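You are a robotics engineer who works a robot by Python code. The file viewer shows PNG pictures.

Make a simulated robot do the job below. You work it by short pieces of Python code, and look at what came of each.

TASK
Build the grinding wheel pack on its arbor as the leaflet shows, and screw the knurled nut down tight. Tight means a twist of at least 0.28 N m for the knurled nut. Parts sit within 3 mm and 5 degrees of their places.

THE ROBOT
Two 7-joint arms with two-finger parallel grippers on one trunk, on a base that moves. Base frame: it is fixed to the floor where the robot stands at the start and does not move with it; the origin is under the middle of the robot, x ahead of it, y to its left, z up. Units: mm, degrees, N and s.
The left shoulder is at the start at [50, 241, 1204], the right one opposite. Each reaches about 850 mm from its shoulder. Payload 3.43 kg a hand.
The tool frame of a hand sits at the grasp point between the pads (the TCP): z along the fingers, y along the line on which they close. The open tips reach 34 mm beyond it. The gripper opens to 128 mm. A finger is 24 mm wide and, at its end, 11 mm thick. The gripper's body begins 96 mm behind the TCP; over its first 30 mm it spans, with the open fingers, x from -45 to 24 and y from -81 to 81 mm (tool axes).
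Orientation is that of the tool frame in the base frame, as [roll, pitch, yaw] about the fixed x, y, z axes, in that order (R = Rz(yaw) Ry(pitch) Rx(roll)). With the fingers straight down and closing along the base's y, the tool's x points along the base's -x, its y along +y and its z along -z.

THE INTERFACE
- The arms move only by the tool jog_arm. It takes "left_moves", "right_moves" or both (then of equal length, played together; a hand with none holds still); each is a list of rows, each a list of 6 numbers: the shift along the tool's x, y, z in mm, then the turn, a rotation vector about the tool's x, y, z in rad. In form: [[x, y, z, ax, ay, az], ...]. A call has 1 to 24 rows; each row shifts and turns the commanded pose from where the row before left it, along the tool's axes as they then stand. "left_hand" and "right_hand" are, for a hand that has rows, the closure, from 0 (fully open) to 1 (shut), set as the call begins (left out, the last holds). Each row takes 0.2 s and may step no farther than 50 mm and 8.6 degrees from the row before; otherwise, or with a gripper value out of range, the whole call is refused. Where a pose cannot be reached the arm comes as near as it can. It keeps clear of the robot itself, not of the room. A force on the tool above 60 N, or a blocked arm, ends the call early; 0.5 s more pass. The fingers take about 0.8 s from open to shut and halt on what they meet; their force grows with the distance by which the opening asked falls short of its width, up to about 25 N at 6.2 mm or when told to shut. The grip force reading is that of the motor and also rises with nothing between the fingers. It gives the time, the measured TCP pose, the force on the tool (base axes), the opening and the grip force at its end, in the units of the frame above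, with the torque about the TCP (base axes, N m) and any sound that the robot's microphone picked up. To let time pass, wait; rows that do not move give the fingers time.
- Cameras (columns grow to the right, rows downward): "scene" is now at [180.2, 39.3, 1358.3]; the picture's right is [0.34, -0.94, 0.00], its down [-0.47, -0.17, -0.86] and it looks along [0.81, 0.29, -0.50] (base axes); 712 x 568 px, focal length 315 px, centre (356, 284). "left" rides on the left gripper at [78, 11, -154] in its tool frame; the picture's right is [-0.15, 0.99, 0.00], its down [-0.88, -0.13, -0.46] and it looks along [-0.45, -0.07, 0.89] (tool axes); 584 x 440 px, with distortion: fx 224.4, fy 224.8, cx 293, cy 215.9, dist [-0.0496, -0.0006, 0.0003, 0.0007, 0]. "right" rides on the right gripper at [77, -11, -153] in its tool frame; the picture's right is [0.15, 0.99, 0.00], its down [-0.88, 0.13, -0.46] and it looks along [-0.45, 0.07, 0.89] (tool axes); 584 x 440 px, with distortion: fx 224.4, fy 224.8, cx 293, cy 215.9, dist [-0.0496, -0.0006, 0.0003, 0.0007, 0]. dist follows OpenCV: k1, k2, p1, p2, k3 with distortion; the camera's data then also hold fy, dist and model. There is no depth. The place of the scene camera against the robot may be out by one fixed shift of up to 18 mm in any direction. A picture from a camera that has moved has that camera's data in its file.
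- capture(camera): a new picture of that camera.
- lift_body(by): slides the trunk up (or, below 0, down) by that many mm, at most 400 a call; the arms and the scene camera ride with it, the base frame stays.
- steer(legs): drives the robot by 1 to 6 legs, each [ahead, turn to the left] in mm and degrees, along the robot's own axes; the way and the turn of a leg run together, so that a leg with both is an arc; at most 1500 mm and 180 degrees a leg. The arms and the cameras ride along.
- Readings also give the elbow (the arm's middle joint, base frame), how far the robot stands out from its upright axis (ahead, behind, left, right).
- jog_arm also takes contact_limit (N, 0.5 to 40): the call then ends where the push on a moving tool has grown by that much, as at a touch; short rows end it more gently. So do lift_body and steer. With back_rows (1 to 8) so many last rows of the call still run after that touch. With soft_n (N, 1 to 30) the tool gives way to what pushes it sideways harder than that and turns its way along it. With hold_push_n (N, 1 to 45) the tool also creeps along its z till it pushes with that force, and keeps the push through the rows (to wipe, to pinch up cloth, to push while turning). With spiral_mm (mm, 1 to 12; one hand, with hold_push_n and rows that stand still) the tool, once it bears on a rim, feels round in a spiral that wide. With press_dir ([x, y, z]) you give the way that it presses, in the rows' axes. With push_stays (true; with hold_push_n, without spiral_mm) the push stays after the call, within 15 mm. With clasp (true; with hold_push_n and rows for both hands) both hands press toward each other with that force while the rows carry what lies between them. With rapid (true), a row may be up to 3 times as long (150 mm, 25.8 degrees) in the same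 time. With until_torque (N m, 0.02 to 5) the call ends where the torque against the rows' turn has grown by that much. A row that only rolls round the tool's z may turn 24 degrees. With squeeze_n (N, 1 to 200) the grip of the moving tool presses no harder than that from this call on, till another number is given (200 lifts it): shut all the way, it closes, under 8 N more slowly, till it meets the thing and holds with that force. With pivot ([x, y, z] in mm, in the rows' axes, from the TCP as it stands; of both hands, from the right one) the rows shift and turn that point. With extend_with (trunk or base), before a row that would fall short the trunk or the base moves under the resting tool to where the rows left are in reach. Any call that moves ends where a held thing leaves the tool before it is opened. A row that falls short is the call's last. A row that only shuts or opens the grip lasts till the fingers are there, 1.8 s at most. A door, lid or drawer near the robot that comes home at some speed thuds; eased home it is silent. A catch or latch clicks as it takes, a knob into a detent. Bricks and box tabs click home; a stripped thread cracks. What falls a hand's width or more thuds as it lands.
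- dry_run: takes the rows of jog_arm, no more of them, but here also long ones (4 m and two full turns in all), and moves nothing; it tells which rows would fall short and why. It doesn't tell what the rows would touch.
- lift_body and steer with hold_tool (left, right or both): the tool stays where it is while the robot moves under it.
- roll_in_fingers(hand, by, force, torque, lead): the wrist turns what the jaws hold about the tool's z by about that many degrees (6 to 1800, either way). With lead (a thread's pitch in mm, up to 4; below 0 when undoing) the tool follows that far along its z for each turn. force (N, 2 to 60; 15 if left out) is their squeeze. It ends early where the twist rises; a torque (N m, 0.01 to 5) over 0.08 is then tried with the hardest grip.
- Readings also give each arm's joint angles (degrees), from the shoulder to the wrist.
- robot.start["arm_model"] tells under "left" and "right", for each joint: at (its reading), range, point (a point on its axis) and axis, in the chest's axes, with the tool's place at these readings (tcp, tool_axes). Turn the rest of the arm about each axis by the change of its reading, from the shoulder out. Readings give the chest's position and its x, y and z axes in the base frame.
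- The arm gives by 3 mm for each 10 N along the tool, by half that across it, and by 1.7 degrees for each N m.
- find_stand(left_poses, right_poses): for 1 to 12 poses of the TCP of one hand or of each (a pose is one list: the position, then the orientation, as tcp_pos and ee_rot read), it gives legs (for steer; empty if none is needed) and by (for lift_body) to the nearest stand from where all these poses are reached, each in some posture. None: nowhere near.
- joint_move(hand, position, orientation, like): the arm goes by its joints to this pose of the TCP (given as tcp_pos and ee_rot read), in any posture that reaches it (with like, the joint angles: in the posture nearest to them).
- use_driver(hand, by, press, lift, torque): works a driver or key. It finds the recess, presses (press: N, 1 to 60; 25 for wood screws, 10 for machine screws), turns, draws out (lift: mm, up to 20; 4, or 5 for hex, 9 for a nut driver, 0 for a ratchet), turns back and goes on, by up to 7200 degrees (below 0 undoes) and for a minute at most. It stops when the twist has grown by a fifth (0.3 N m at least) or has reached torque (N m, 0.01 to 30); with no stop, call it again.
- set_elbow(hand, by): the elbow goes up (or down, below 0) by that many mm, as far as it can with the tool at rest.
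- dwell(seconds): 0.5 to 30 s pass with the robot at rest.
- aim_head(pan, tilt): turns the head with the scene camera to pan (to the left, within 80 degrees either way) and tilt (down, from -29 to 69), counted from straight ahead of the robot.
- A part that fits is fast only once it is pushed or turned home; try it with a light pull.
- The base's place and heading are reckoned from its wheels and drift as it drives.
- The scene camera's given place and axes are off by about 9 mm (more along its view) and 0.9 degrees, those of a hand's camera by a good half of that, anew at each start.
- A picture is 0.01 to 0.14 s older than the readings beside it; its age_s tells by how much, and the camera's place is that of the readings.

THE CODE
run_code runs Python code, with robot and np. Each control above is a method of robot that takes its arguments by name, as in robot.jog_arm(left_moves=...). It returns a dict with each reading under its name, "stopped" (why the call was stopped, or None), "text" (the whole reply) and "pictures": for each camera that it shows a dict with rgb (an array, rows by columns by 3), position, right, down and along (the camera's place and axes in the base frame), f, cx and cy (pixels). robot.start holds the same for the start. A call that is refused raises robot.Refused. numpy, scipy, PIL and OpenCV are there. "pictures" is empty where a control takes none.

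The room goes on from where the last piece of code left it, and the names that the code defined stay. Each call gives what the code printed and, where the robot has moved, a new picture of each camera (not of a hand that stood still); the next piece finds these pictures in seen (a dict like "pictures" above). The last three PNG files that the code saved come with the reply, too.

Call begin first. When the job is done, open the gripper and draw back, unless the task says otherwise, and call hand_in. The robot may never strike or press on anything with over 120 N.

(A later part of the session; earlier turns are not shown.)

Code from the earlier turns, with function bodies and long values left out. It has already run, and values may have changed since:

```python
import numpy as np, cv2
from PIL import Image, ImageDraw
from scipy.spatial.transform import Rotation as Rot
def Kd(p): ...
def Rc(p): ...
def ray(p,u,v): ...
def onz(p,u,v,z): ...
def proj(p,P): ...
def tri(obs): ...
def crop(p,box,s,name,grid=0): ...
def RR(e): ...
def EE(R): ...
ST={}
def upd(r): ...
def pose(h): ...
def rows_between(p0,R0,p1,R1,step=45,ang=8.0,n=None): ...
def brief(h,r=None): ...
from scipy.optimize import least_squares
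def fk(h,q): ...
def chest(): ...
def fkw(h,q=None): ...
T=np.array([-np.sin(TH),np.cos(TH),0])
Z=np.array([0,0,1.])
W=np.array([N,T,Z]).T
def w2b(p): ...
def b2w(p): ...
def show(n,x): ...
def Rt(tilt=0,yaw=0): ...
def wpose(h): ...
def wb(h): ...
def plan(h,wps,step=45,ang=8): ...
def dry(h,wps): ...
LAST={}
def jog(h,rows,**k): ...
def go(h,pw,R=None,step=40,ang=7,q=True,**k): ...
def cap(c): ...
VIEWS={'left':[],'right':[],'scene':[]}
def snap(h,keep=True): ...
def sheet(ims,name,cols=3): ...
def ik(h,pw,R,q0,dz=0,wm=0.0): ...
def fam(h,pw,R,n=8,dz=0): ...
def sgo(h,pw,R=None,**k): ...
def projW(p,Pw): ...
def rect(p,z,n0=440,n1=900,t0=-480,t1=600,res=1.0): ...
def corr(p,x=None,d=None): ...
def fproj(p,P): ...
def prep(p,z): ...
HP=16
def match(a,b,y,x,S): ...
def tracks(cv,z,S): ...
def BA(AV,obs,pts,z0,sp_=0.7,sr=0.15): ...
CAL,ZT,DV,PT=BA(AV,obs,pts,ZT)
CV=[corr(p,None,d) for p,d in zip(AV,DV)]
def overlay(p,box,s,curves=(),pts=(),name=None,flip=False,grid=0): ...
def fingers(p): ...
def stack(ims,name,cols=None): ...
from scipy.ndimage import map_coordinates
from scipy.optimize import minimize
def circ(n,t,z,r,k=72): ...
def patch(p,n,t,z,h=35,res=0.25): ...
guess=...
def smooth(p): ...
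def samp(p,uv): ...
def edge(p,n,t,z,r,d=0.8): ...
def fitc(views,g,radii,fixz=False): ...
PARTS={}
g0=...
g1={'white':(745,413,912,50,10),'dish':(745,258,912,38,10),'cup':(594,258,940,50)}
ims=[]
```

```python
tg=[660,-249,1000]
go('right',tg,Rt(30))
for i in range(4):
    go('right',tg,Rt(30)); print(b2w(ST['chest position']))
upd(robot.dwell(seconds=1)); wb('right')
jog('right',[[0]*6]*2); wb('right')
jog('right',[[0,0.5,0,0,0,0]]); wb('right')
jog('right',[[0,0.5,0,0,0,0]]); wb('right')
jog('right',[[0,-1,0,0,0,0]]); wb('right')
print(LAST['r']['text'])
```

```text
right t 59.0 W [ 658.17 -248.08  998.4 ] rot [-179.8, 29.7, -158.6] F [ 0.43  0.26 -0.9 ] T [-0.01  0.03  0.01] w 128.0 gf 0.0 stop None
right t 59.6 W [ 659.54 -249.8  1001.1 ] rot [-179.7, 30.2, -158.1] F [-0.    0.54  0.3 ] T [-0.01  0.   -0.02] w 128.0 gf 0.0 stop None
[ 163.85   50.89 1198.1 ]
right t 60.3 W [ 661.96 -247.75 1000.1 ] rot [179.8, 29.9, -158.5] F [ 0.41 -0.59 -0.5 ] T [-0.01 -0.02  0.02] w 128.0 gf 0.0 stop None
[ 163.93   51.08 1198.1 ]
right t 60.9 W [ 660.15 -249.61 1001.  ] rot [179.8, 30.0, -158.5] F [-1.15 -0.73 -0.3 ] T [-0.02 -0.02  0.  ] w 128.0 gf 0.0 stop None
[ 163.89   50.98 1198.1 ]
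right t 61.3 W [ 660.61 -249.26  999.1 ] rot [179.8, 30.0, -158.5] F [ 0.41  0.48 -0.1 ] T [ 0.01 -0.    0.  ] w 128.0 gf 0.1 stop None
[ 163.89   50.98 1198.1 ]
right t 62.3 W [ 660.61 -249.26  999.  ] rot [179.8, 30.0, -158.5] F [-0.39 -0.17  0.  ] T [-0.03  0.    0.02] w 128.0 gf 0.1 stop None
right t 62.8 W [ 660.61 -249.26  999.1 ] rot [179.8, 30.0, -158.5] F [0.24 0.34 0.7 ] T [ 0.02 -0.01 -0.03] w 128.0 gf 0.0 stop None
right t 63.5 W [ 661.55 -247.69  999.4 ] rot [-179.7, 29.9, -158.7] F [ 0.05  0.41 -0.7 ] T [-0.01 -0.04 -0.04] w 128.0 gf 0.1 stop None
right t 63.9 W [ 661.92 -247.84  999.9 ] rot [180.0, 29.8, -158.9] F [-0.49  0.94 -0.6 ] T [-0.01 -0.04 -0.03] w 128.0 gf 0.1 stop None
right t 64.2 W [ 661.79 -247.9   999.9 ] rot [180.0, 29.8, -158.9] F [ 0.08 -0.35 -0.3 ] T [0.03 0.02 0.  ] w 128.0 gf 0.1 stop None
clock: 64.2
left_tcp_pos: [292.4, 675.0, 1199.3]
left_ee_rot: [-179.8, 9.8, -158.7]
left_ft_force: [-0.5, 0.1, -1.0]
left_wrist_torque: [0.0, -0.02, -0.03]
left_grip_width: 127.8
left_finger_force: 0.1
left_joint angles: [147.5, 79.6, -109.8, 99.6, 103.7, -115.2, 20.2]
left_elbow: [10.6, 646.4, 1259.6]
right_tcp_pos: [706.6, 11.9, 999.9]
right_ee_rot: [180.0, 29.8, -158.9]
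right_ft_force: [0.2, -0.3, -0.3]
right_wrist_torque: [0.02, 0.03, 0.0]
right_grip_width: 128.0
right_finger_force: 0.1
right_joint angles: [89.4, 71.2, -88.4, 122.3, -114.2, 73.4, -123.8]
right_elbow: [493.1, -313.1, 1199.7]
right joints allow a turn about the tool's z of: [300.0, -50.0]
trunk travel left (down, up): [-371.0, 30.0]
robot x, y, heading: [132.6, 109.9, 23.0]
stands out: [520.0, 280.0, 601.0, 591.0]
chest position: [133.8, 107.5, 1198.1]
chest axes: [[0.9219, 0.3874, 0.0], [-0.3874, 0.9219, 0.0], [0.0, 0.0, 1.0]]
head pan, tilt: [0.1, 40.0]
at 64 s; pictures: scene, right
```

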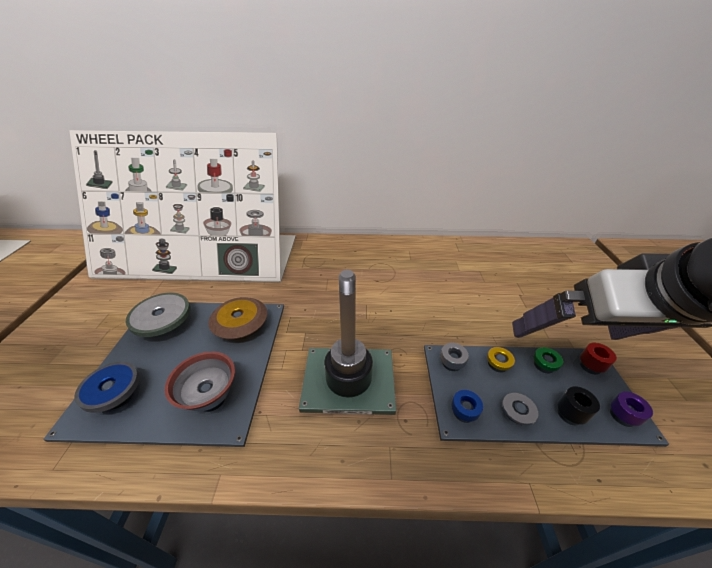

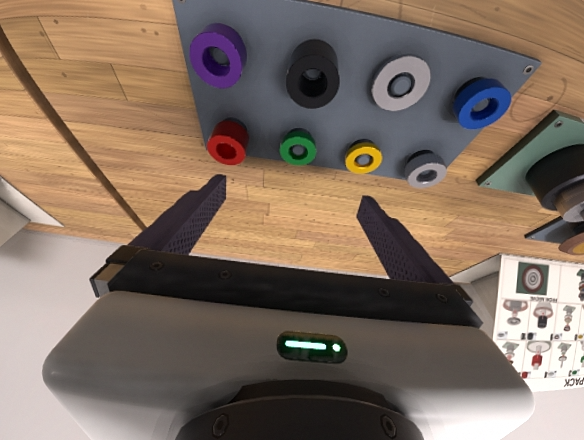

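```python
num=0;den=0
for p in CV:
    b,m,dep=prep(p,ZT); m=cv2.erode(m,np.ones((13,13),'u1'),borderValue=0).astype('f4'); m=cv2.GaussianBlur(m,(0,0),2)*m
    wgt=m*(p['f']/np.maximum(dep,50))**3*(0.3 if p['cam']=='left' else 1)
    num=num+b*wgt;den=den+wgt
MOS=(num/(den+1e-6)).astype('f4'); MM=(den>0.05).astype('u1')
MM[int(900-478):,:]=0
MMok=cv2.erode(MM,np.ones((2*HP+1,2*HP+1),'u1'),borderValue=0)
ANCH=cv2.goodFeaturesToTrack(MOS,500,0.02,14,mask=MMok,blockSize=15)[:,0].astype(int); print(len(ANCH))
def locate(p0,verbose=False):
    p=corr(p0); b,m,dep=prep(p,ZT); ok=cv2.erode(m,np.ones((2*HP+5,2*HP+5),'u1'),borderValue=0)
    P=[];uv=[]
    for x,y in ANCH:
        if ok[y,x]:
            r=match(MOS,b,y,x,6)
            if r: P.append(w2b([900-y,600-x,ZT])); uv.append(fproj(p,w2b([900-r[0],600-r[1],ZT])[None])[0])
    P=np.array(P);uv=np.array(uv)
    if len(P)<4: print('few',len(P)); p['n']=len(P); return p
    def f(d):
        r=(fproj(corr(p0,None,d),P)-uv)/0.25; n=np.linalg.norm(r,axis=1,keepdims=True)+1e-9; r=r/n*np.sqrt(2*np.log1p(n*n/2))
        return np.r_[r.ravel(),d/np.array([.8,.8,.8,.15,.15,.15])]
    o=least_squares(f,np.zeros(6)); q=corr(p0,None,o.x); q['n']=len(P); q['d']=o.x
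    q['sd']=np.sqrt(np.diag(np.linalg.inv(o.jac.T@o.jac)))
    if 'tcp' in p0:
        c,Rct=CAMT[p0['cam']]; R=Rc(q)@Rct.T; q['R']=R; q['tcp']=q['position']-R@c
    if verbose: print('n',len(P),'d',o.x,'sd',q['sd'],'cost',o.cost/len(P))
    return q
CAMT={}
for h in['left','right']:
    cs=[];Rs=[]
    for p in VIEWS[h]:
        q=corr(p); cs.append(p['R'].T@(q['position']-p['tcp'])); Rs.append(p['R'].T@Rc(q))
    CAMT[h]=(np.mean(cs,0),Rot.from_matrix(Rs).mean().as_matrix()); print(h,np.mean(cs,0),np.std(cs,0),np.degrees(np.std((Rot.from_matrix(Rs)*Rot.from_matrix(Rs).mean().inv()).as_rotvec(),0)))
def rv(R,R0): return b2w(np.degrees(Rot.from_matrix(R@R0.T).as_rotvec()))
def look(h,R0=None,v=True):
    p=snap(h,False); q=locate(p)
    if v: print('  look',h,'n',q['n'],'true',b2w(q['tcp']),'read',b2w(p['tcp']),'' if R0 is None else ('rot',rv(q['R'],R0),rv(p['R'],R0)))
    return q
q=look('right',Rt(30))
for d in [[0,1,0],[0,1,0],[0,-1,0],[0,-1,0],[0,10,0],[0,-10,0],[1,0,0],[-1,0,0]]:
    jog('right',[d+[0,0,0]]); print(d,end=''); q=look('right',Rt(30))
```

```text
170
left [  72.44   11.69 -156.72] [0.5  0.31 0.95] [0.04 0.15 0.11]
right [  80.72  -13.36 -166.07] [0.98 1.27 0.92] [0.17 0.22 0.09]
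  look right n 33 true [ 662.08 -249.16  999.18] read [ 661.79 -247.9   999.9 ] ('rot', array([-0.06,  0.13, -0.31]), array([ 0. ,  0.2, -0.4]))
[0, 1, 0]  look right n 35 true [ 661.7  -247.52  998.28] read [ 661.79 -247.9   997.2 ] ('rot', array([-0.08,  0.17, -0.36]), array([ 0. ,  0.2, -0.4]))
[0, 1, 0]  look right n 34 true [ 661.54 -246.38  998.22] read [ 661.33 -247.18  997.3 ] ('rot', array([-0.1 ,  0.12, -0.37]), array([ 0. ,  0.2, -0.4]))
[0, -1, 0]  look right n 34 true [ 661.54 -246.37  998.23] read [ 661.23 -247.14  997.3 ] ('rot', array([-0.1 ,  0.12, -0.37]), array([ 0. ,  0.2, -0.4]))
[0, -1, 0]  look right n 35 true [ 661.73 -247.98  998.31] read [ 661.98 -248.51  997.9 ] ('rot', array([-0.07,  0.18, -0.38]), array([ 0. ,  0.2, -0.4]))
[0, 10, 0]  look right n 34 true [ 661.4  -239.16  998.02] read [ 661.39 -238.28  998.  ] ('rot', array([-0.02,  0.12, -0.3 ]), array([-0.09,  0.2 , -0.45]))
[0, -10, 0]  look right n 35 true [ 661.74 -249.71  998.21] read [ 661.31 -250.5   997.6 ] ('rot', array([-0.08,  0.16, -0.37]), array([ 0.09,  0.2 , -0.35]))
[1, 0, 0]  look right n 33 true [ 660.67 -249.82  998.19] read [ 661.77 -249.61  999.2 ] ('rot', array([-0.07,  0.16, -0.36]), array([ 0. ,  0.2, -0.4]))
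[-1, 0, 0]  look right n 34 true [ 661.67 -249.86  999.19] read [ 660.38 -250.13  998.7 ] ('rot', array([-0.06,  0.14, -0.33]), array([ 0. ,  0.2, -0.4]))
at 73 s; pictures: scene
```

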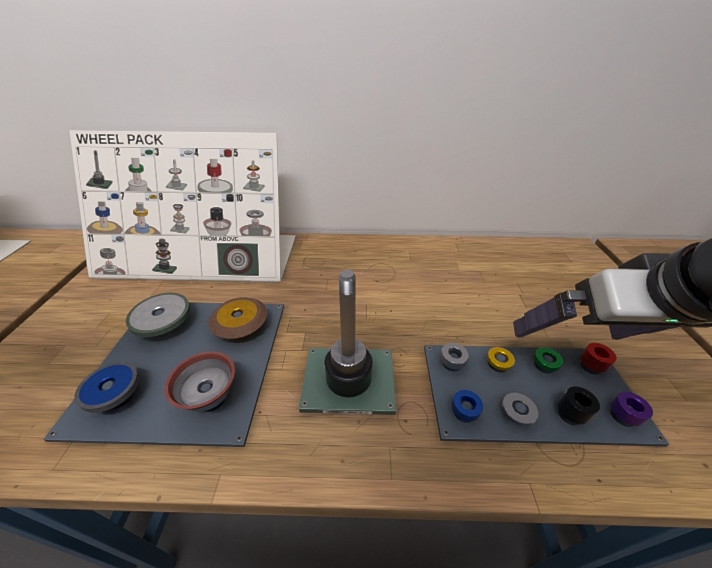

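```python
def rel(h,dw,R=None,n=None,step=40,**k):
    """shift by dw (W axes) without turning"""
    if R is None: R=pose(h)[1]
    dw=np.array(dw,float); n=n or max(1,int(np.ceil(np.linalg.norm(dw)/step)))
    d=R.T@w2b(dw)/n; rows=[[float(x) for x in d]+[0,0,0]]*n
    for i in range(0,n,24):
        r=jog(h,rows[i:i+24],**k)
        if r['stopped']: break
    return r
def servo(h,pw,R,off=np.zeros(3),tol=0.45,atol=0.35,it=6,ztol=None,v=False):
    """bring the tool point off (tool axes) to pw, by camera"""
    pw=np.array(pw,float); ztol=ztol or max(tol,0.8)
    for i in range(it+1):
        q=look(h,R,False); cur=b2w(q['tcp']+q['R']@off); e=pw-cur; a=rv(R,q['R'])
        if v: print('   ',e,a,q['n'])
        if (np.abs(e[:2]).max()<tol and abs(e[2])<ztol and np.abs(a[:2]).max()<atol and abs(a[2])<1) or i==it: break
        g=1.0 if np.linalg.norm(e)>3 else 0.75
        Rn=Rot.from_rotvec(w2b(np.radians(a))*(g if np.abs(a).max()>atol*0.7 else 0)).as_matrix()@q['R']
        r=jog(h,rows_between(q['tcp'],q['R'],w2b(cur+g*e)-Rn@off,Rn,step=15,ang=5))
        if r['stopped']: print('STOP',r['stopped']); break
    print('servo',h,'at',cur,'err',e,'ang',a,'n',q['n'],'it',i); return q
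def force(h,s=0.5):
    upd(robot.dwell(seconds=s)); return b2w(ST[h+'_ft_force'])
go('right',[610,-249,1010],Rt(10),hand=0.55)
go('right',[545,-430,1000],Rt(0)); go('right',[640,-430,950],Rt(0))
q=servo('right',[640,-430,924],Rt(0),tol=1.5,v=True)
print(force('right'))
r=rel('right',[0,0,-16],Rt(0),n=20,contact_limit=2.5); wb('right'); print(force('right')); q=look('right',Rt(0))
rel('right',[0,0,-1],Rt(0)); print(force('right')); q=look('right',Rt(0))
rel('right',[0,0,20],Rt(0),n=3); wb('right')
```

```text
right t 73.8 W [ 608.63 -247.27 1010.7 ] rot [-180.0, 10.4, -158.4] F [ 0.3  -0.33  0.1 ] T [ 0.01 -0.    0.02] w 58.1 gf 0.0 stop None
right t 75.2 W [ 546.51 -430.88  998.6 ] rot [-179.9, -0.2, -158.7] F [0.24 0.34 0.3 ] T [-0.07  0.01  0.  ] w 58.1 gf 0.0 stop None
right t 76.3 W [ 642.18 -429.76  953.1 ] rot [-179.9, -0.2, -158.3] F [ 0.08 -0.35  1.3 ] T [ 0.01  0.02 -0.03] w 58.1 gf 0.1 stop None
    [ -1.28  -0.47 -27.88] [ 0.15  0.   -0.2 ] 23
    [ 0.02 -0.2   1.1 ] [ 0.12 -0.04 -0.21] 22
servo right at [ 639.98 -429.8   922.9 ] err [ 0.02 -0.2   1.1 ] ang [ 0.12 -0.04 -0.21] n 22 it 1
[-0.3   0.87  0.3 ]
right t 81.8 W [ 639.41 -429.96  913.8 ] rot [-179.9, 0.0, -158.3] F [-0.17 -0.15  0.  ] T [ 0.01  0.02 -0.04] w 58.1 gf 0.0 stop stopped in row 14 (right hand): the force on the tool changed by as much as was asked; the commanded pose now lies on the row's line, as far along as the tool got
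[ 0.95 -0.59  0.3 ]
  look right n 19 true [ 639.27 -430.    914.13] read [ 639.41 -429.96  913.8 ] ('rot', array([-0.15, -0.04,  0.19]), array([-0.1, -0. ,  0.2]))
[-0.33 -0.3   3.  ]
  look right n 19 true [ 639.27 -430.    914.05] read [ 639.34 -430.15  913.7 ] ('rot', array([-0.06, -0.02,  0.2 ]), array([0. , 0. , 0.2]))
right t 85.1 W [ 641.5  -428.74  933.7 ] rot [-179.9, 0.1, -158.3] F [-0.63  0.03 -0.1 ] T [ 0.01 -0.02 -0.02] w 58.2 gf 0.1 stop None
at 85 s; pictures: scene, right
```

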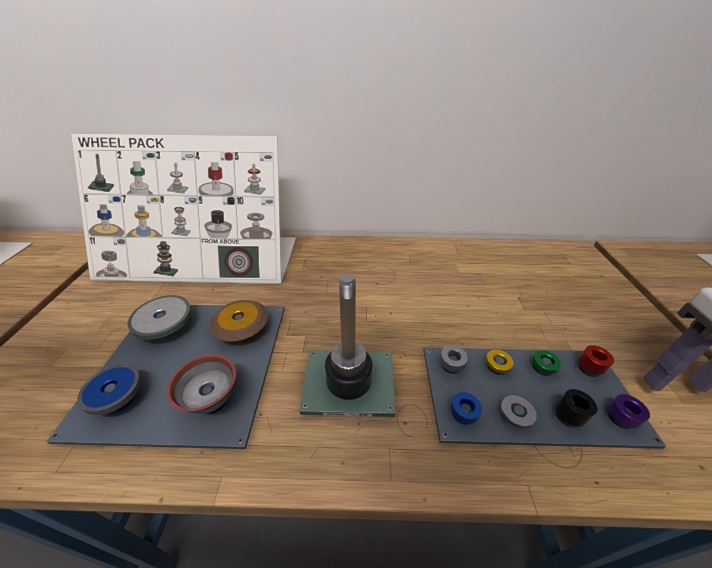

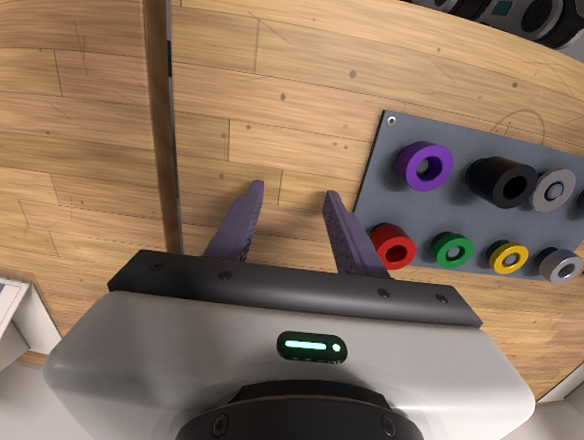

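```python
q=look('right',Rt(0))
a=overlay(q,(220,165,380,265),6,fingers(q),flip=True)
cs=[]
for k in ['nut','yel','grn','red','blu','was','blk','pur']:
    g=PARTS[k]; cs+=[circ(g[0],g[1],899.2,g[3]+0.1)]
b=overlay(CV[9],(170,105,440,215),6,cs,flip=True)
c=overlay(q,(360,130,584,290),5,cs,flip=True)
stack([a,b],'a.png',1); c.save('b.png')
```

```text
look right n 21 true [ 640.91 -430.    933.77] read [ 641.5  -428.74  933.7 ] ('rot', array([-0.1 ,  0.04,  0.2 ]), array([-0.1, -0.1,  0.2]))
at 86 s; pictures: scene, a.png, b.png
```

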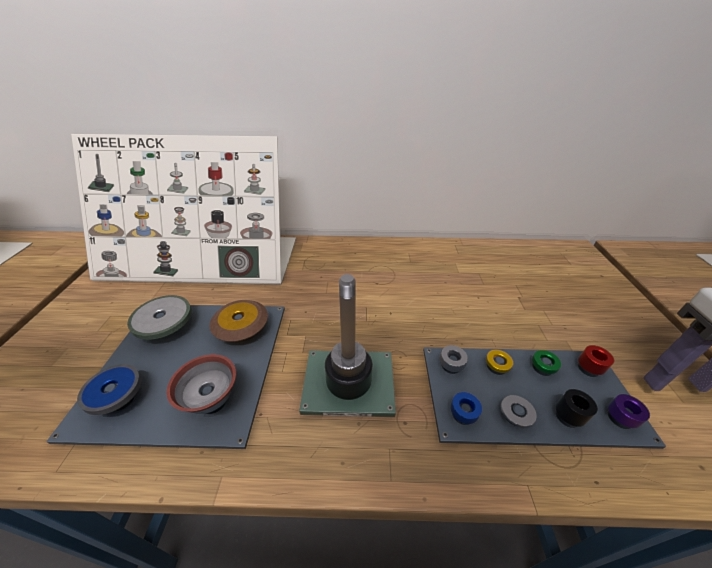

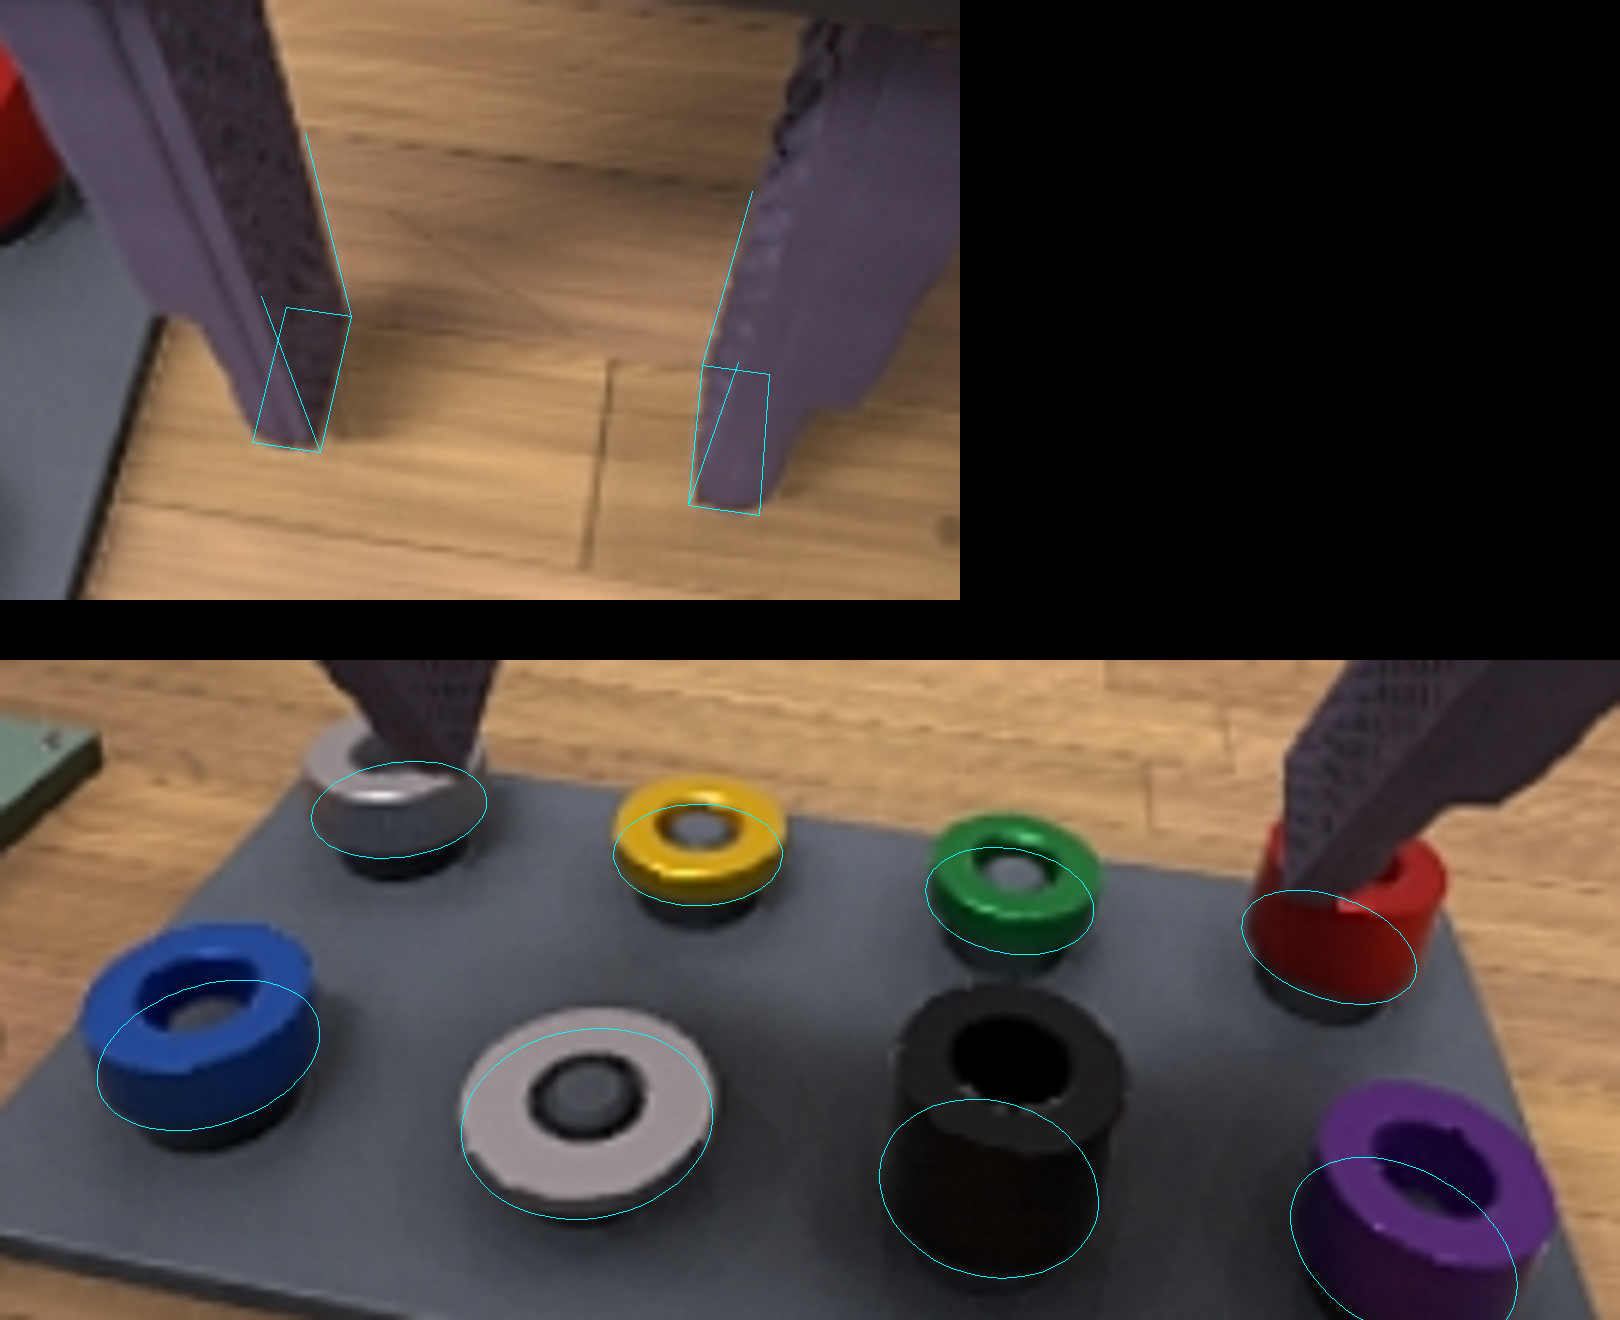

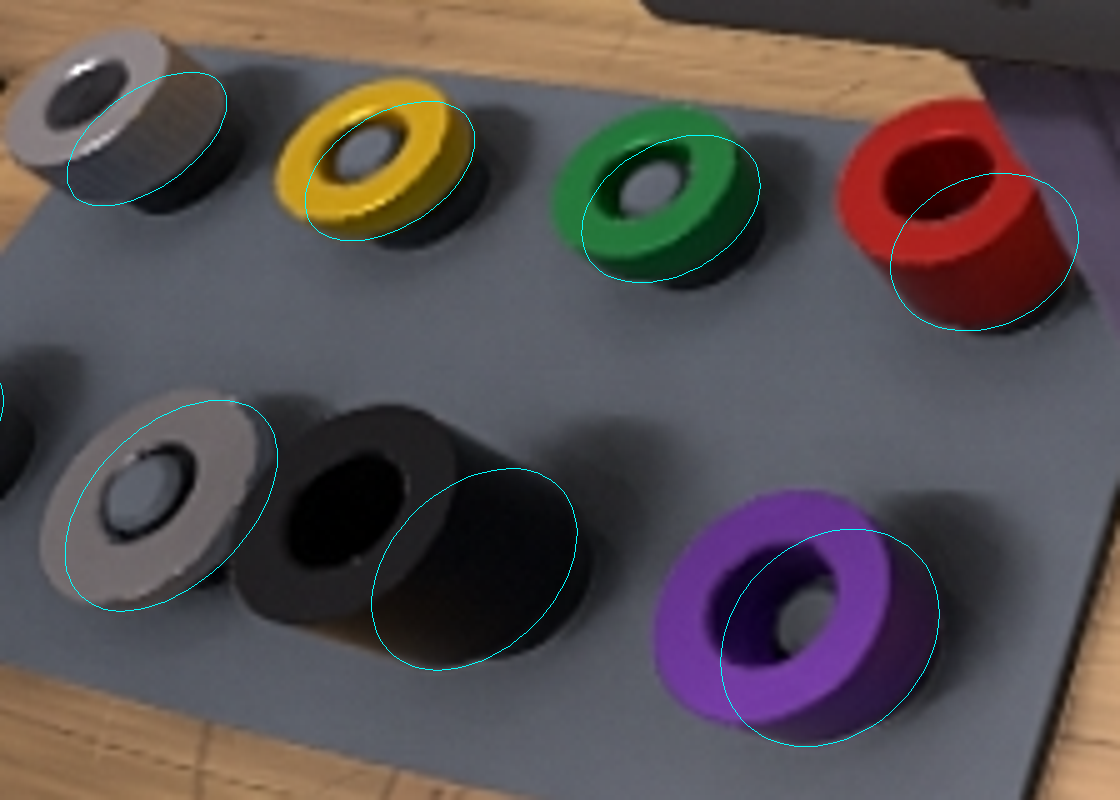

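```python
ZB=899.2
HT={'grn':10,'yel':8,'red':25,'blu':15,'blk':30,'was':5,'nut':16}
def wid(w): return float(1-w/128.0)
Rg=Rt(32); off=np.array([5,0,31.5]); g=PARTS['grn']; c=np.array([g[0],g[1],ZB+5])
go('right',[640,-430,1010],Rt(0))
tcp=c+[0,0,70]-b2w(Rg@off)
go('right',tcp,Rg,hand=wid(56))
q=servo('right',c+[0,0,25],Rg,off,v=True)
rel('right',[0,0,-25],Rg,n=6,contact_limit=4); wb('right')
q=servo('right',c,Rg,off,ztol=0.5,v=True)
overlay(q,(220,140,380,260),7,fingers(q)+[circ(g[0],g[1],ZB+10,20),circ(g[0],g[1],ZB,20)],flip=True,name='a.png')
```

```text
right t 86.4 W [ 638.4  -431.17 1009.1 ] rot [-179.9, 0.1, -158.3] F [ 0.14 -1.02 -0.2 ] T [-0.01  0.02 -0.04] w 58.2 gf 0.0 stop None
right t 88.0 W [ 664.24 -251.23 1004.7 ] rot [179.7, 31.7, -158.9] F [ 0.5  -0.63  0.  ] T [-0.03 -0.02 -0.02] w 55.8 gf 0.0 stop None
    [ -1.62   1.36 -46.21] [-0.25 -0.42  0.11] 25
    [ 1.69 -1.1   1.06] [-0.25  0.01  0.12] 19
    [ 0.23 -1.37 -0.71] [0.29 0.03 0.15] 22
    [0.21 1.08 0.4 ] [ 0.27  0.03 -0.37] 20
    [-1.01 -0.4  -0.7 ] [-0.22 -0.06  0.19] 18
    [ 0.26 -0.32 -0.64] [-0.2   0.02  0.18] 20
servo right at [ 674.78 -248.93  929.84] err [ 0.26 -0.32 -0.64] ang [-0.2   0.02  0.18] n 20 it 5
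right t 95.7 W [ 661.88 -250.4   934.1 ] rot [179.7, 32.2, -158.8] F [-0.65 -0.28 -0.5 ] T [ 0.01 -0.01 -0.01] w 55.8 gf 0.0 stop None
    [ 0.05 -0.03 -1.17] [-0.24 -0.    0.14] 18
    [-0.95  0.24 -0.08] [-0.27  0.04  0.08] 19
    [ 0.15 -0.01 -0.06] [-0.25  0.06  0.11] 21
servo right at [ 674.89 -249.24  904.26] err [ 0.15 -0.01 -0.06] ang [-0.25  0.06  0.11] n 21 it 2
at 98 s; pictures: scene, right, a.png
```

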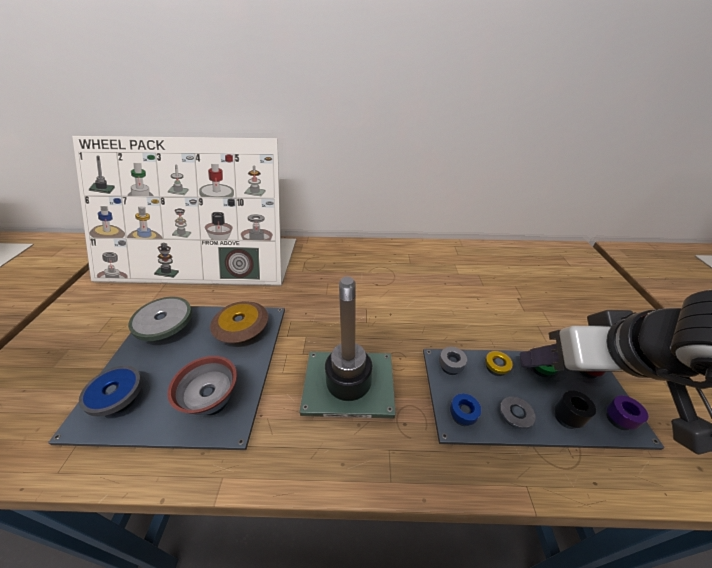

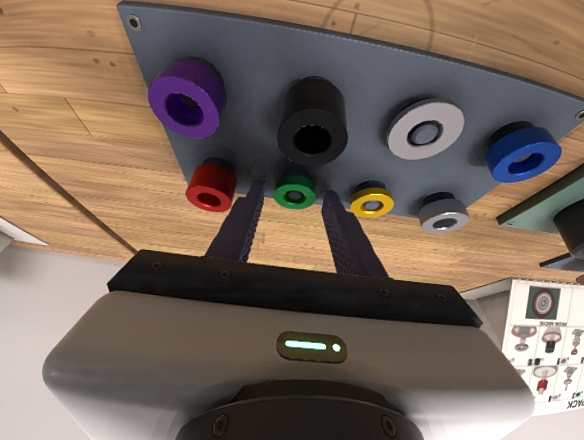

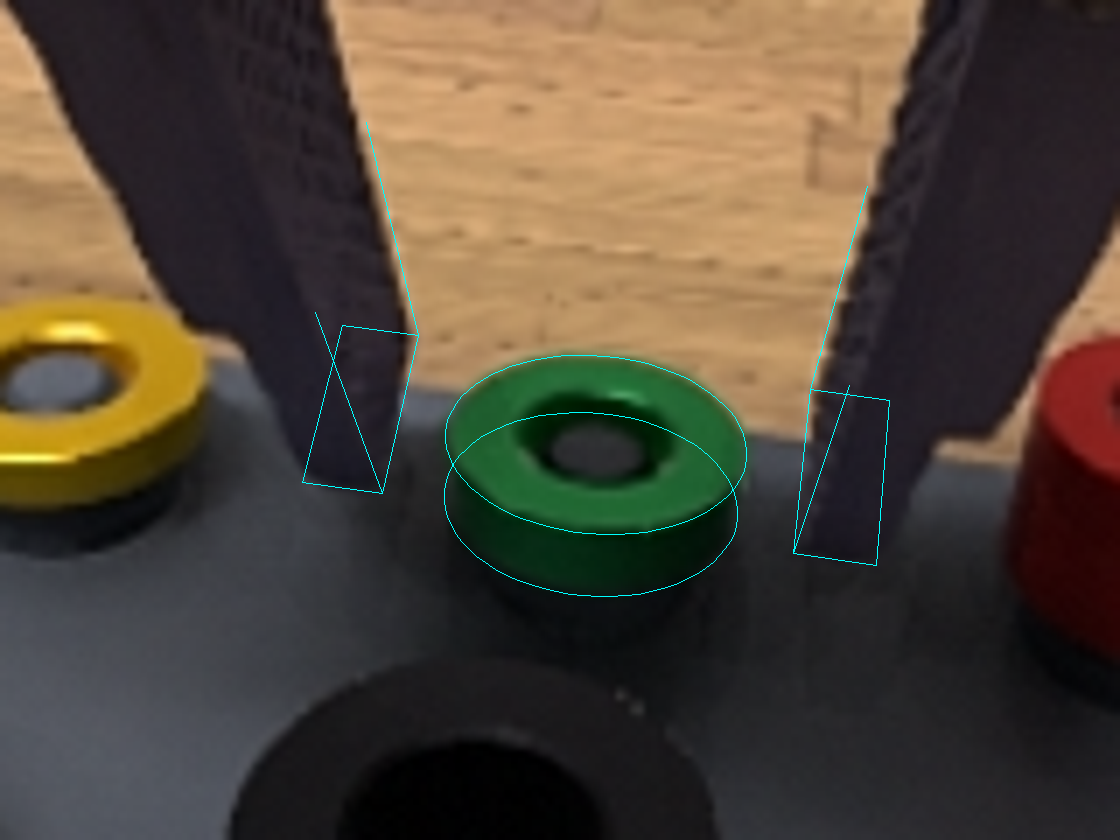

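```python
def grip(h,v,n=6,**k):
    r=jog(h,[[0]*6]*n,hand=v,**k); wb(h); return r
def circ3(c,ax,r,k=72):
    ax=ax/np.linalg.norm(ax); u=np.cross(ax,T);u/=np.linalg.norm(u);v=np.cross(ax,u);a=np.linspace(0,2*np.pi,k+1)
    return c+r*(np.outer(np.cos(a),u)+np.outer(np.sin(a),v))
HELD={}
def held_world(q,H): return b2w(q['tcp']+q['R']@H['top']), b2w(q['R']@H['ax'])
def held_curves(q,H):
    c=q['tcp']+q['R']@H['top'];ax=q['R']@H['ax']
    return [circ3(c-ax*d,ax,r) for d,r in H['draw']]
def set_held(h,q,name,ztop,draw,radii=None):
    g=PARTS[name]; x=fitc([q],(g[0],g[1],ztop),radii if radii is not None else g[3:],fixz=True)
    print('fit on pedestal',x,'was',g)
    H=dict(name=name,top=q['R'].T@(w2b([x[0],x[1],ztop])-q['tcp']),ax=q['R'].T@Z,rad=x[3:],draw=draw,q0=q); HELD[h]=H; print('top in tool',H['top']); return H
def refit(q,H,tilt=False):
    c0=q['tcp']+q['R']@H['top'];ax0=q['R']@H['ax']
    def f(x):
        c=c0+w2b([x[0],x[1],0]); ax=Rot.from_rotvec(T*np.radians(x[2])).as_matrix()@ax0 if tilt else ax0
        s_=0
        for r in H['rad']:
            s_+=np.sqrt(np.linalg.norm(samp(q,fproj(q,circ3(c,ax,r-.8)))-samp(q,fproj(q,circ3(c,ax,r+.8))),axis=1)+4).mean()
        return -s_
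    o=minimize(f,np.zeros(3),method='Nelder-Mead',options=dict(initial_simplex=np.vstack([np.zeros(3),np.diag([.7,.7,2])]),xatol=0.02,fatol=1e-4))
    return o.x if tilt else o.x[:2]
grip('right',1.0); print(force('right'))
q=look('right',Rg); H=set_held('right',q,'grn',ZB+10,[(0,20),(0,10.5),(10,20)])
a=overlay(q,(240,150,360,240),7,held_curves(q,H),flip=True)
rel('right',[0,0,14],Rg,n=7,contact_limit=8); wb('right')
rel('right',[0,0,50],Rg,n=3); wb('right')
q=look('right',Rg); print(refit(q,H),refit(q,H,True))
b=overlay(q,(240,150,360,240),7,held_curves(q,H),flip=True); stack([a,b],'a.png')
```

```text
right t 99.9 W [ 662.12 -250.07  932.1 ] rot [-179.8, 32.1, -158.6] F [-0.37 -0.39 -0.1 ] T [-0.03  0.04  0.03] w 38.8 gf 25.1 stop None
[0.15 0.37 0.9 ]
  look right n 17 true [ 662.47 -249.18  933.75] read [ 662.16 -249.98  932.1 ] ('rot', array([-0.14,  0.03, -0.16]), array([-0.17, -0.1 , -0.21]))
fit on pedestal [ 675.37 -249.29  910.     19.57   10.34] was [ 675.03 -249.25  909.03   19.77   10.61]
top in tool [ 2.05 -0.02 27.66]
right t 102.7 W [ 661.21 -248.85  947.2 ] rot [-179.8, 32.1, -158.6] F [-0.48 -0.67 -0.5 ] T [-0.02 -0.03 -0.01] w 38.8 gf 24.8 stop None
right t 103.6 W [ 662.36 -252.2   997.  ] rot [-179.8, 32.2, -158.6] F [ 0.15 -0.17 -0.1 ] T [ 0.    0.01 -0.01] w 38.8 gf 25.1 stop None
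  look right n 22 true [ 663.13 -250.54  997.48] read [ 662.36 -252.2   997.  ] ('rot', array([-0.19, -0.07, -0.16]), array([-0.17, -0.2 , -0.21]))
[-0.02  0.03] [-0.07  0.03 -0.65]
at 104 s; pictures: scene, right, a.png
```

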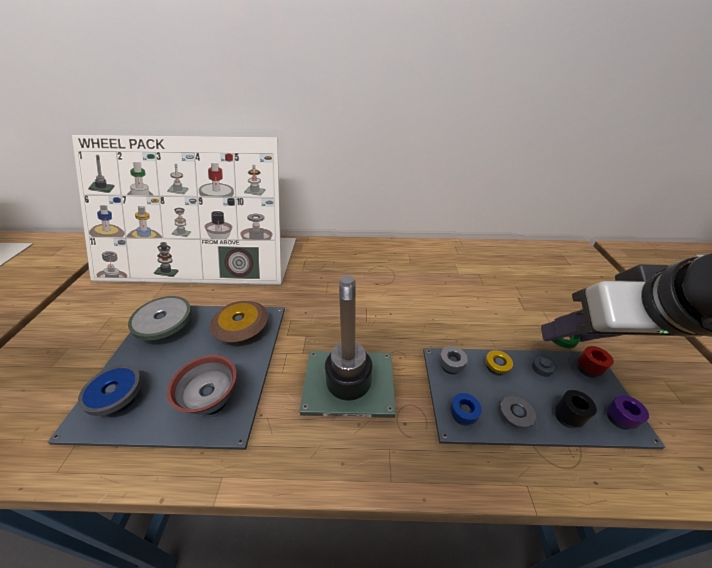

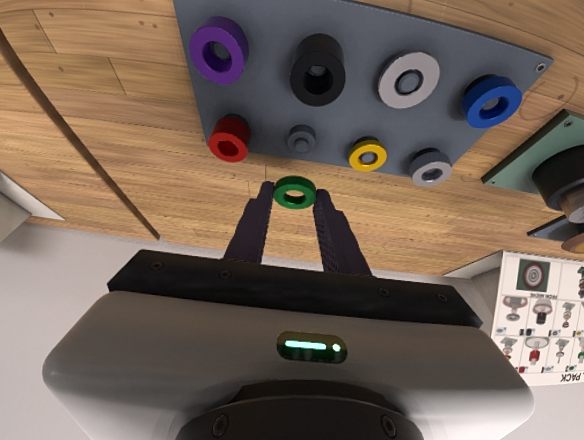

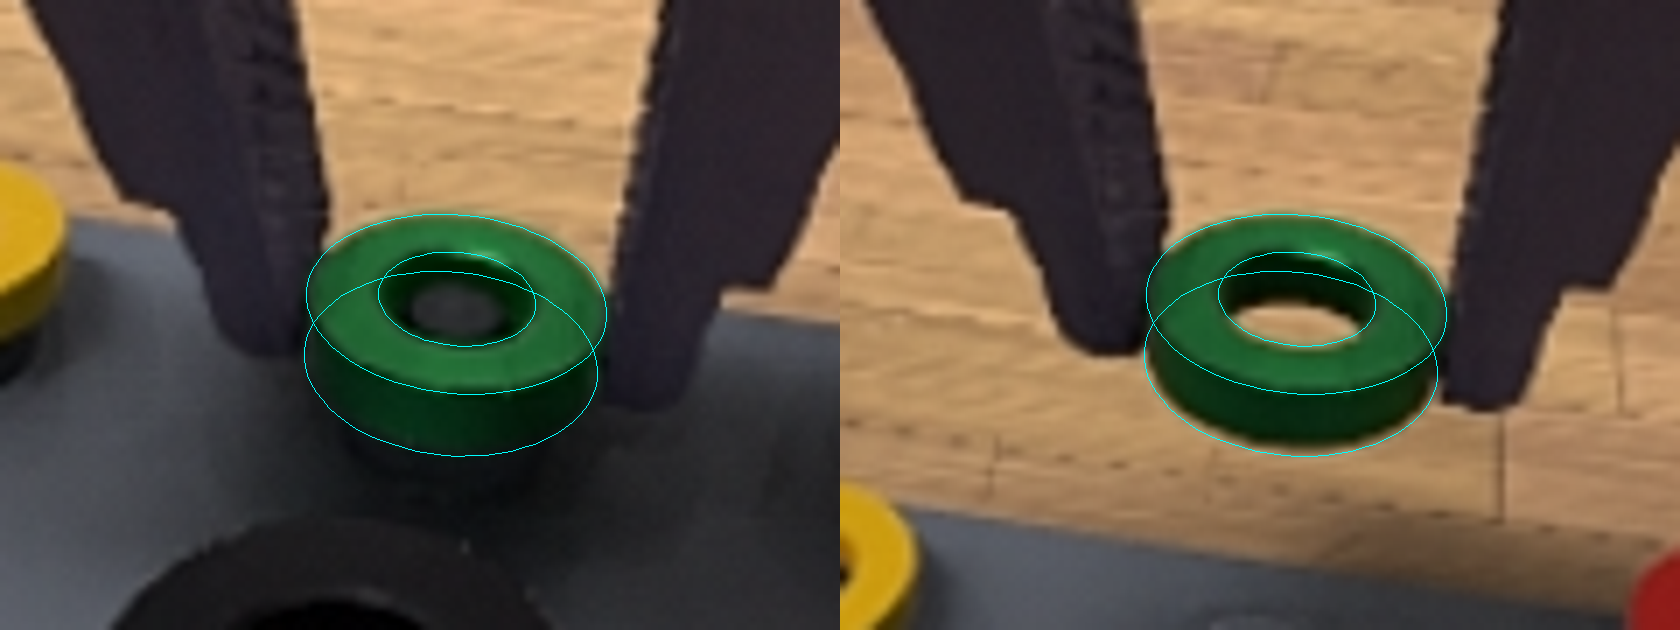

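```python
AX=np.array([643.6,68.5]); ZTOP=1096.5; ZFL=954.6
Rg2=Rt(32,35); H=HELD['right']
def tcp_for(H,pw,R): return np.array(pw,float)-b2w(R@H['top'])
w1=tcp_for(H,[660,-150,1140],Rg2); w2=tcp_for(H,[*AX,1140],Rg2); w3=tcp_for(H,[*AX,965],Rg2)
print(dry('right',[(w1,Rg2),(w2,Rg2),(w3,Rg2)]))
go('right',w1,Rg2,step=30); go('right',w2,Rg2,step=30); print(ST['right_joint angles'])
q=servo('right',[*AX,ZTOP+10+15],Rg2,H['top'],tol=0.7,v=True)
def arbor_curves(): return [circ(*AX,ZTOP,7.4),circ(*AX,ZTOP-2.6,10),circ(*AX,ZFL,25),circ(*AX,ZFL,10)]
print(refit(q,H,True))
a=overlay(q,(230,60,370,240),5,held_curves(q,H)+arbor_curves(),flip=True)
sq=locate(snap('scene',False),True)
b=overlay(sq,(290,220,410,400),5,held_curves(q,H)+arbor_curves()); stack([a,b],'a.png')
```

```text
every row is in reach
right t 106.1 W [ 648.93 -152.87 1162.8 ] rot [179.7, 32.0, -123.4] F [-0.45 -0.04 -0.4 ] T [0.02 0.01 0.  ] w 38.8 gf 25.4 stop None
right t 108.2 W [ 634.17   60.7  1165.7 ] rot [-180.0, 32.2, -123.6] F [-0.19  0.07 -0.7 ] T [-0.02 -0.01 -0.04] w 38.8 gf 25.0 stop None
[105.7, 26.0, -77.6, 107.9, -95.3, 83.1, -129.4]
    [ -0.62   1.45 -20.21] [-0.1   0.05 -0.03] 32
    [0.42 1.65 0.82] [-0.07  0.05 -0.01] 34
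    [ 0.57 -0.33 -0.18] [-0.09  0.09 -0.04] 36
servo right at [ 643.03   68.83 1121.68] err [ 0.57 -0.33 -0.18] ang [-0.09  0.09 -0.04] n 36 it 2
[-0.21 -0.14  0.16]
n 71 d [ 0.05  0.18  0.08 -0.01  0.02  0.01] sd [0.25 0.22 0.21 0.02 0.03 0.01] cost 0.23256781118613845
at 111 s; pictures: scene, right, a.png
```

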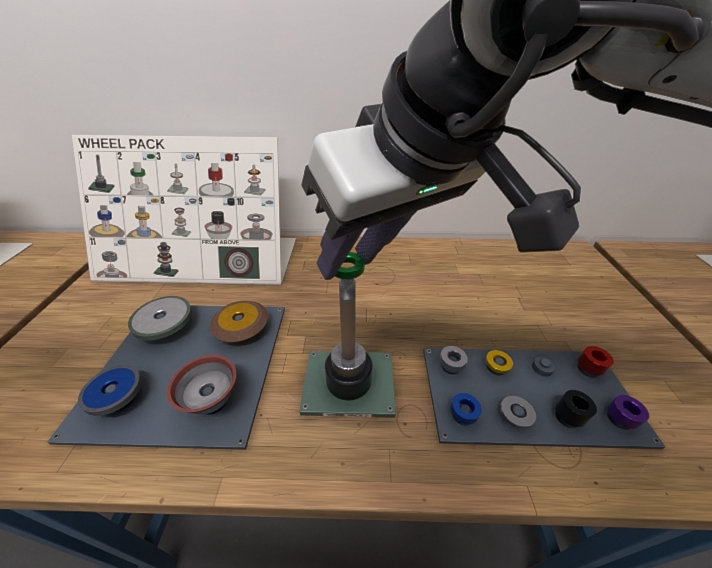

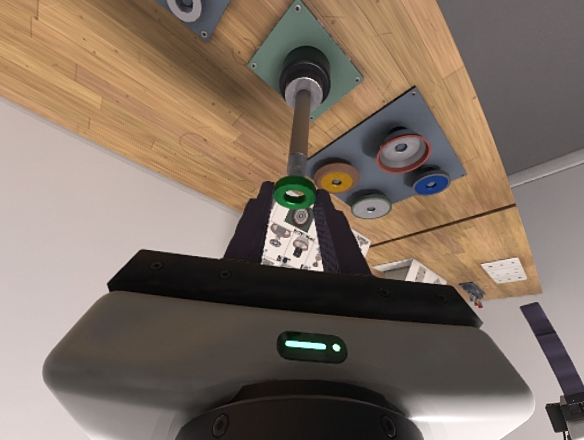

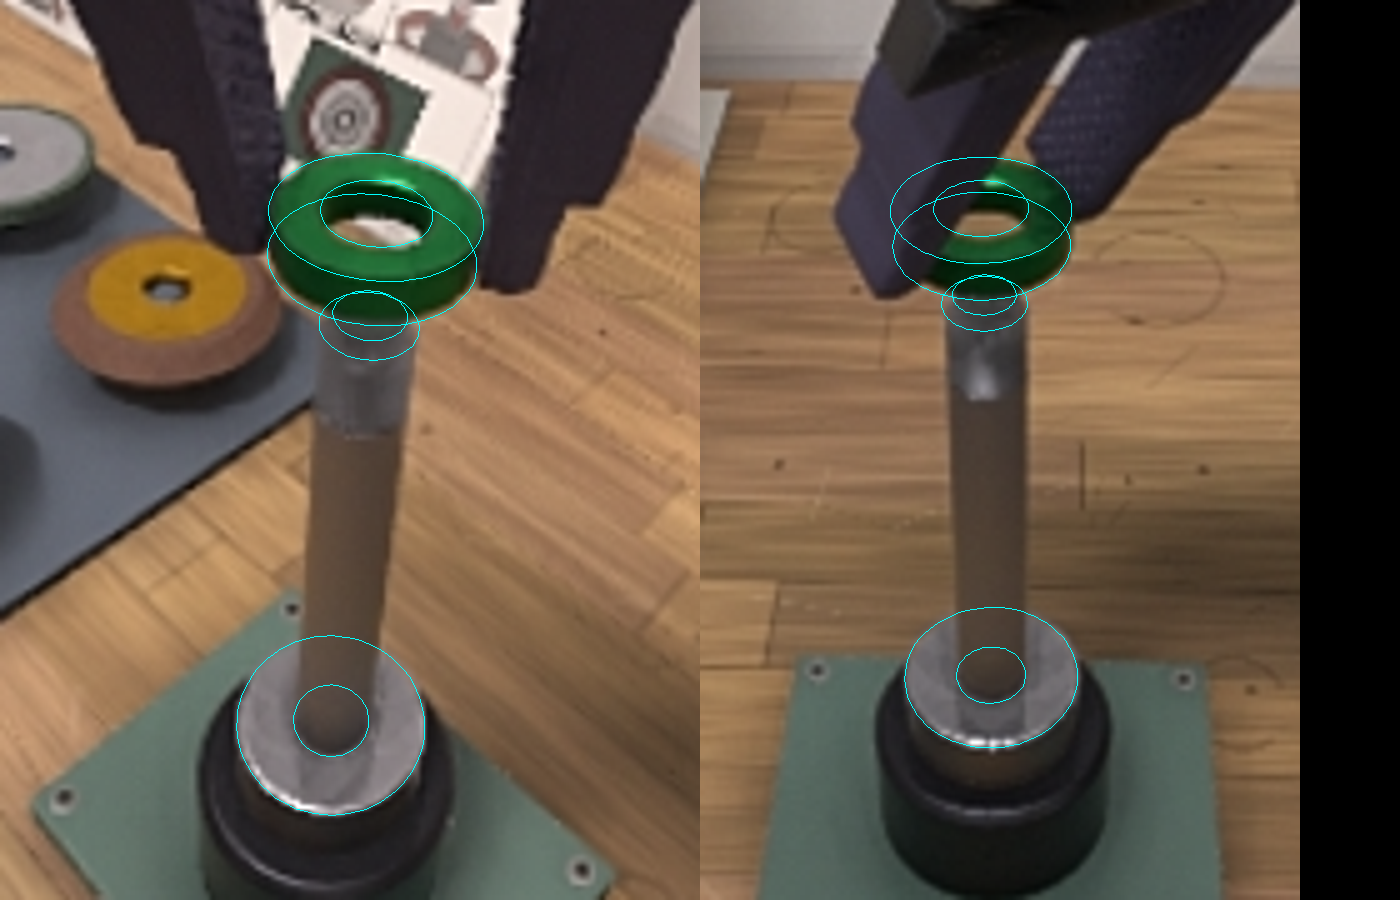

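```python
def down(h,R,ztop_to,step=1.5,lim=5,corr_xy=True,g=0.6):
    H=HELD[h]; q=look(h,R,False); c,ax=held_world(q,H); e=np.r_[AX-c[:2],0]*(g if corr_xy else 0); e[np.abs(e)<0.15]=0
    d=e+[0,0,ztop_to-c[2]]
    r=rel(h,d,q['R'],n=max(2,int(np.ceil(abs(d[2])/step))),contact_limit=lim)
    st=r['stopped']; F=force(h); q=look(h,R,False); c,ax=held_world(q,H)
    print('top at',c,'off',c[:2]-AX,'tilt',np.degrees(ax[:2]),'F',F,'w',ST[h+'_grip_width'],'slip',refit(q,H,True),'n',q['n'],'stop',st and st[:70])
    return q,st
def view(h,q,name='a.png',extra=[]):
    H=HELD.get(h); cs=(held_curves(q,H) if H else [])+arbor_curves()+extra
    a=overlay(q,(210,90,390,270),5,cs,flip=True)
    sq=locate(snap('scene',False))
    b=overlay(sq,(270,240,430,420),5,cs); stack([a,b],name)
q,st=down('right',Rg2,ZTOP+13,step=3)
if not st: q,st=down('right',Rg2,ZTOP-5,step=1)
view('right',q)
```

```text
top at [ 642.3    69.63 1110.46] off [-1.3   1.13] tilt [-0.03 -0.21] F [ 0.5   0.45 -0.5 ] w 38.8 slip [-0.17 -0.1   0.27] n 32 stop None
top at [ 643.88   68.83 1092.82] off [0.28 0.33] tilt [ 0.04 -0.2 ] F [-2.77 -0.2   0.2 ] w 38.8 slip [ 0.31  0.16 -0.91] n 31 stop None
at 120 s; pictures: scene, right, a.png
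```

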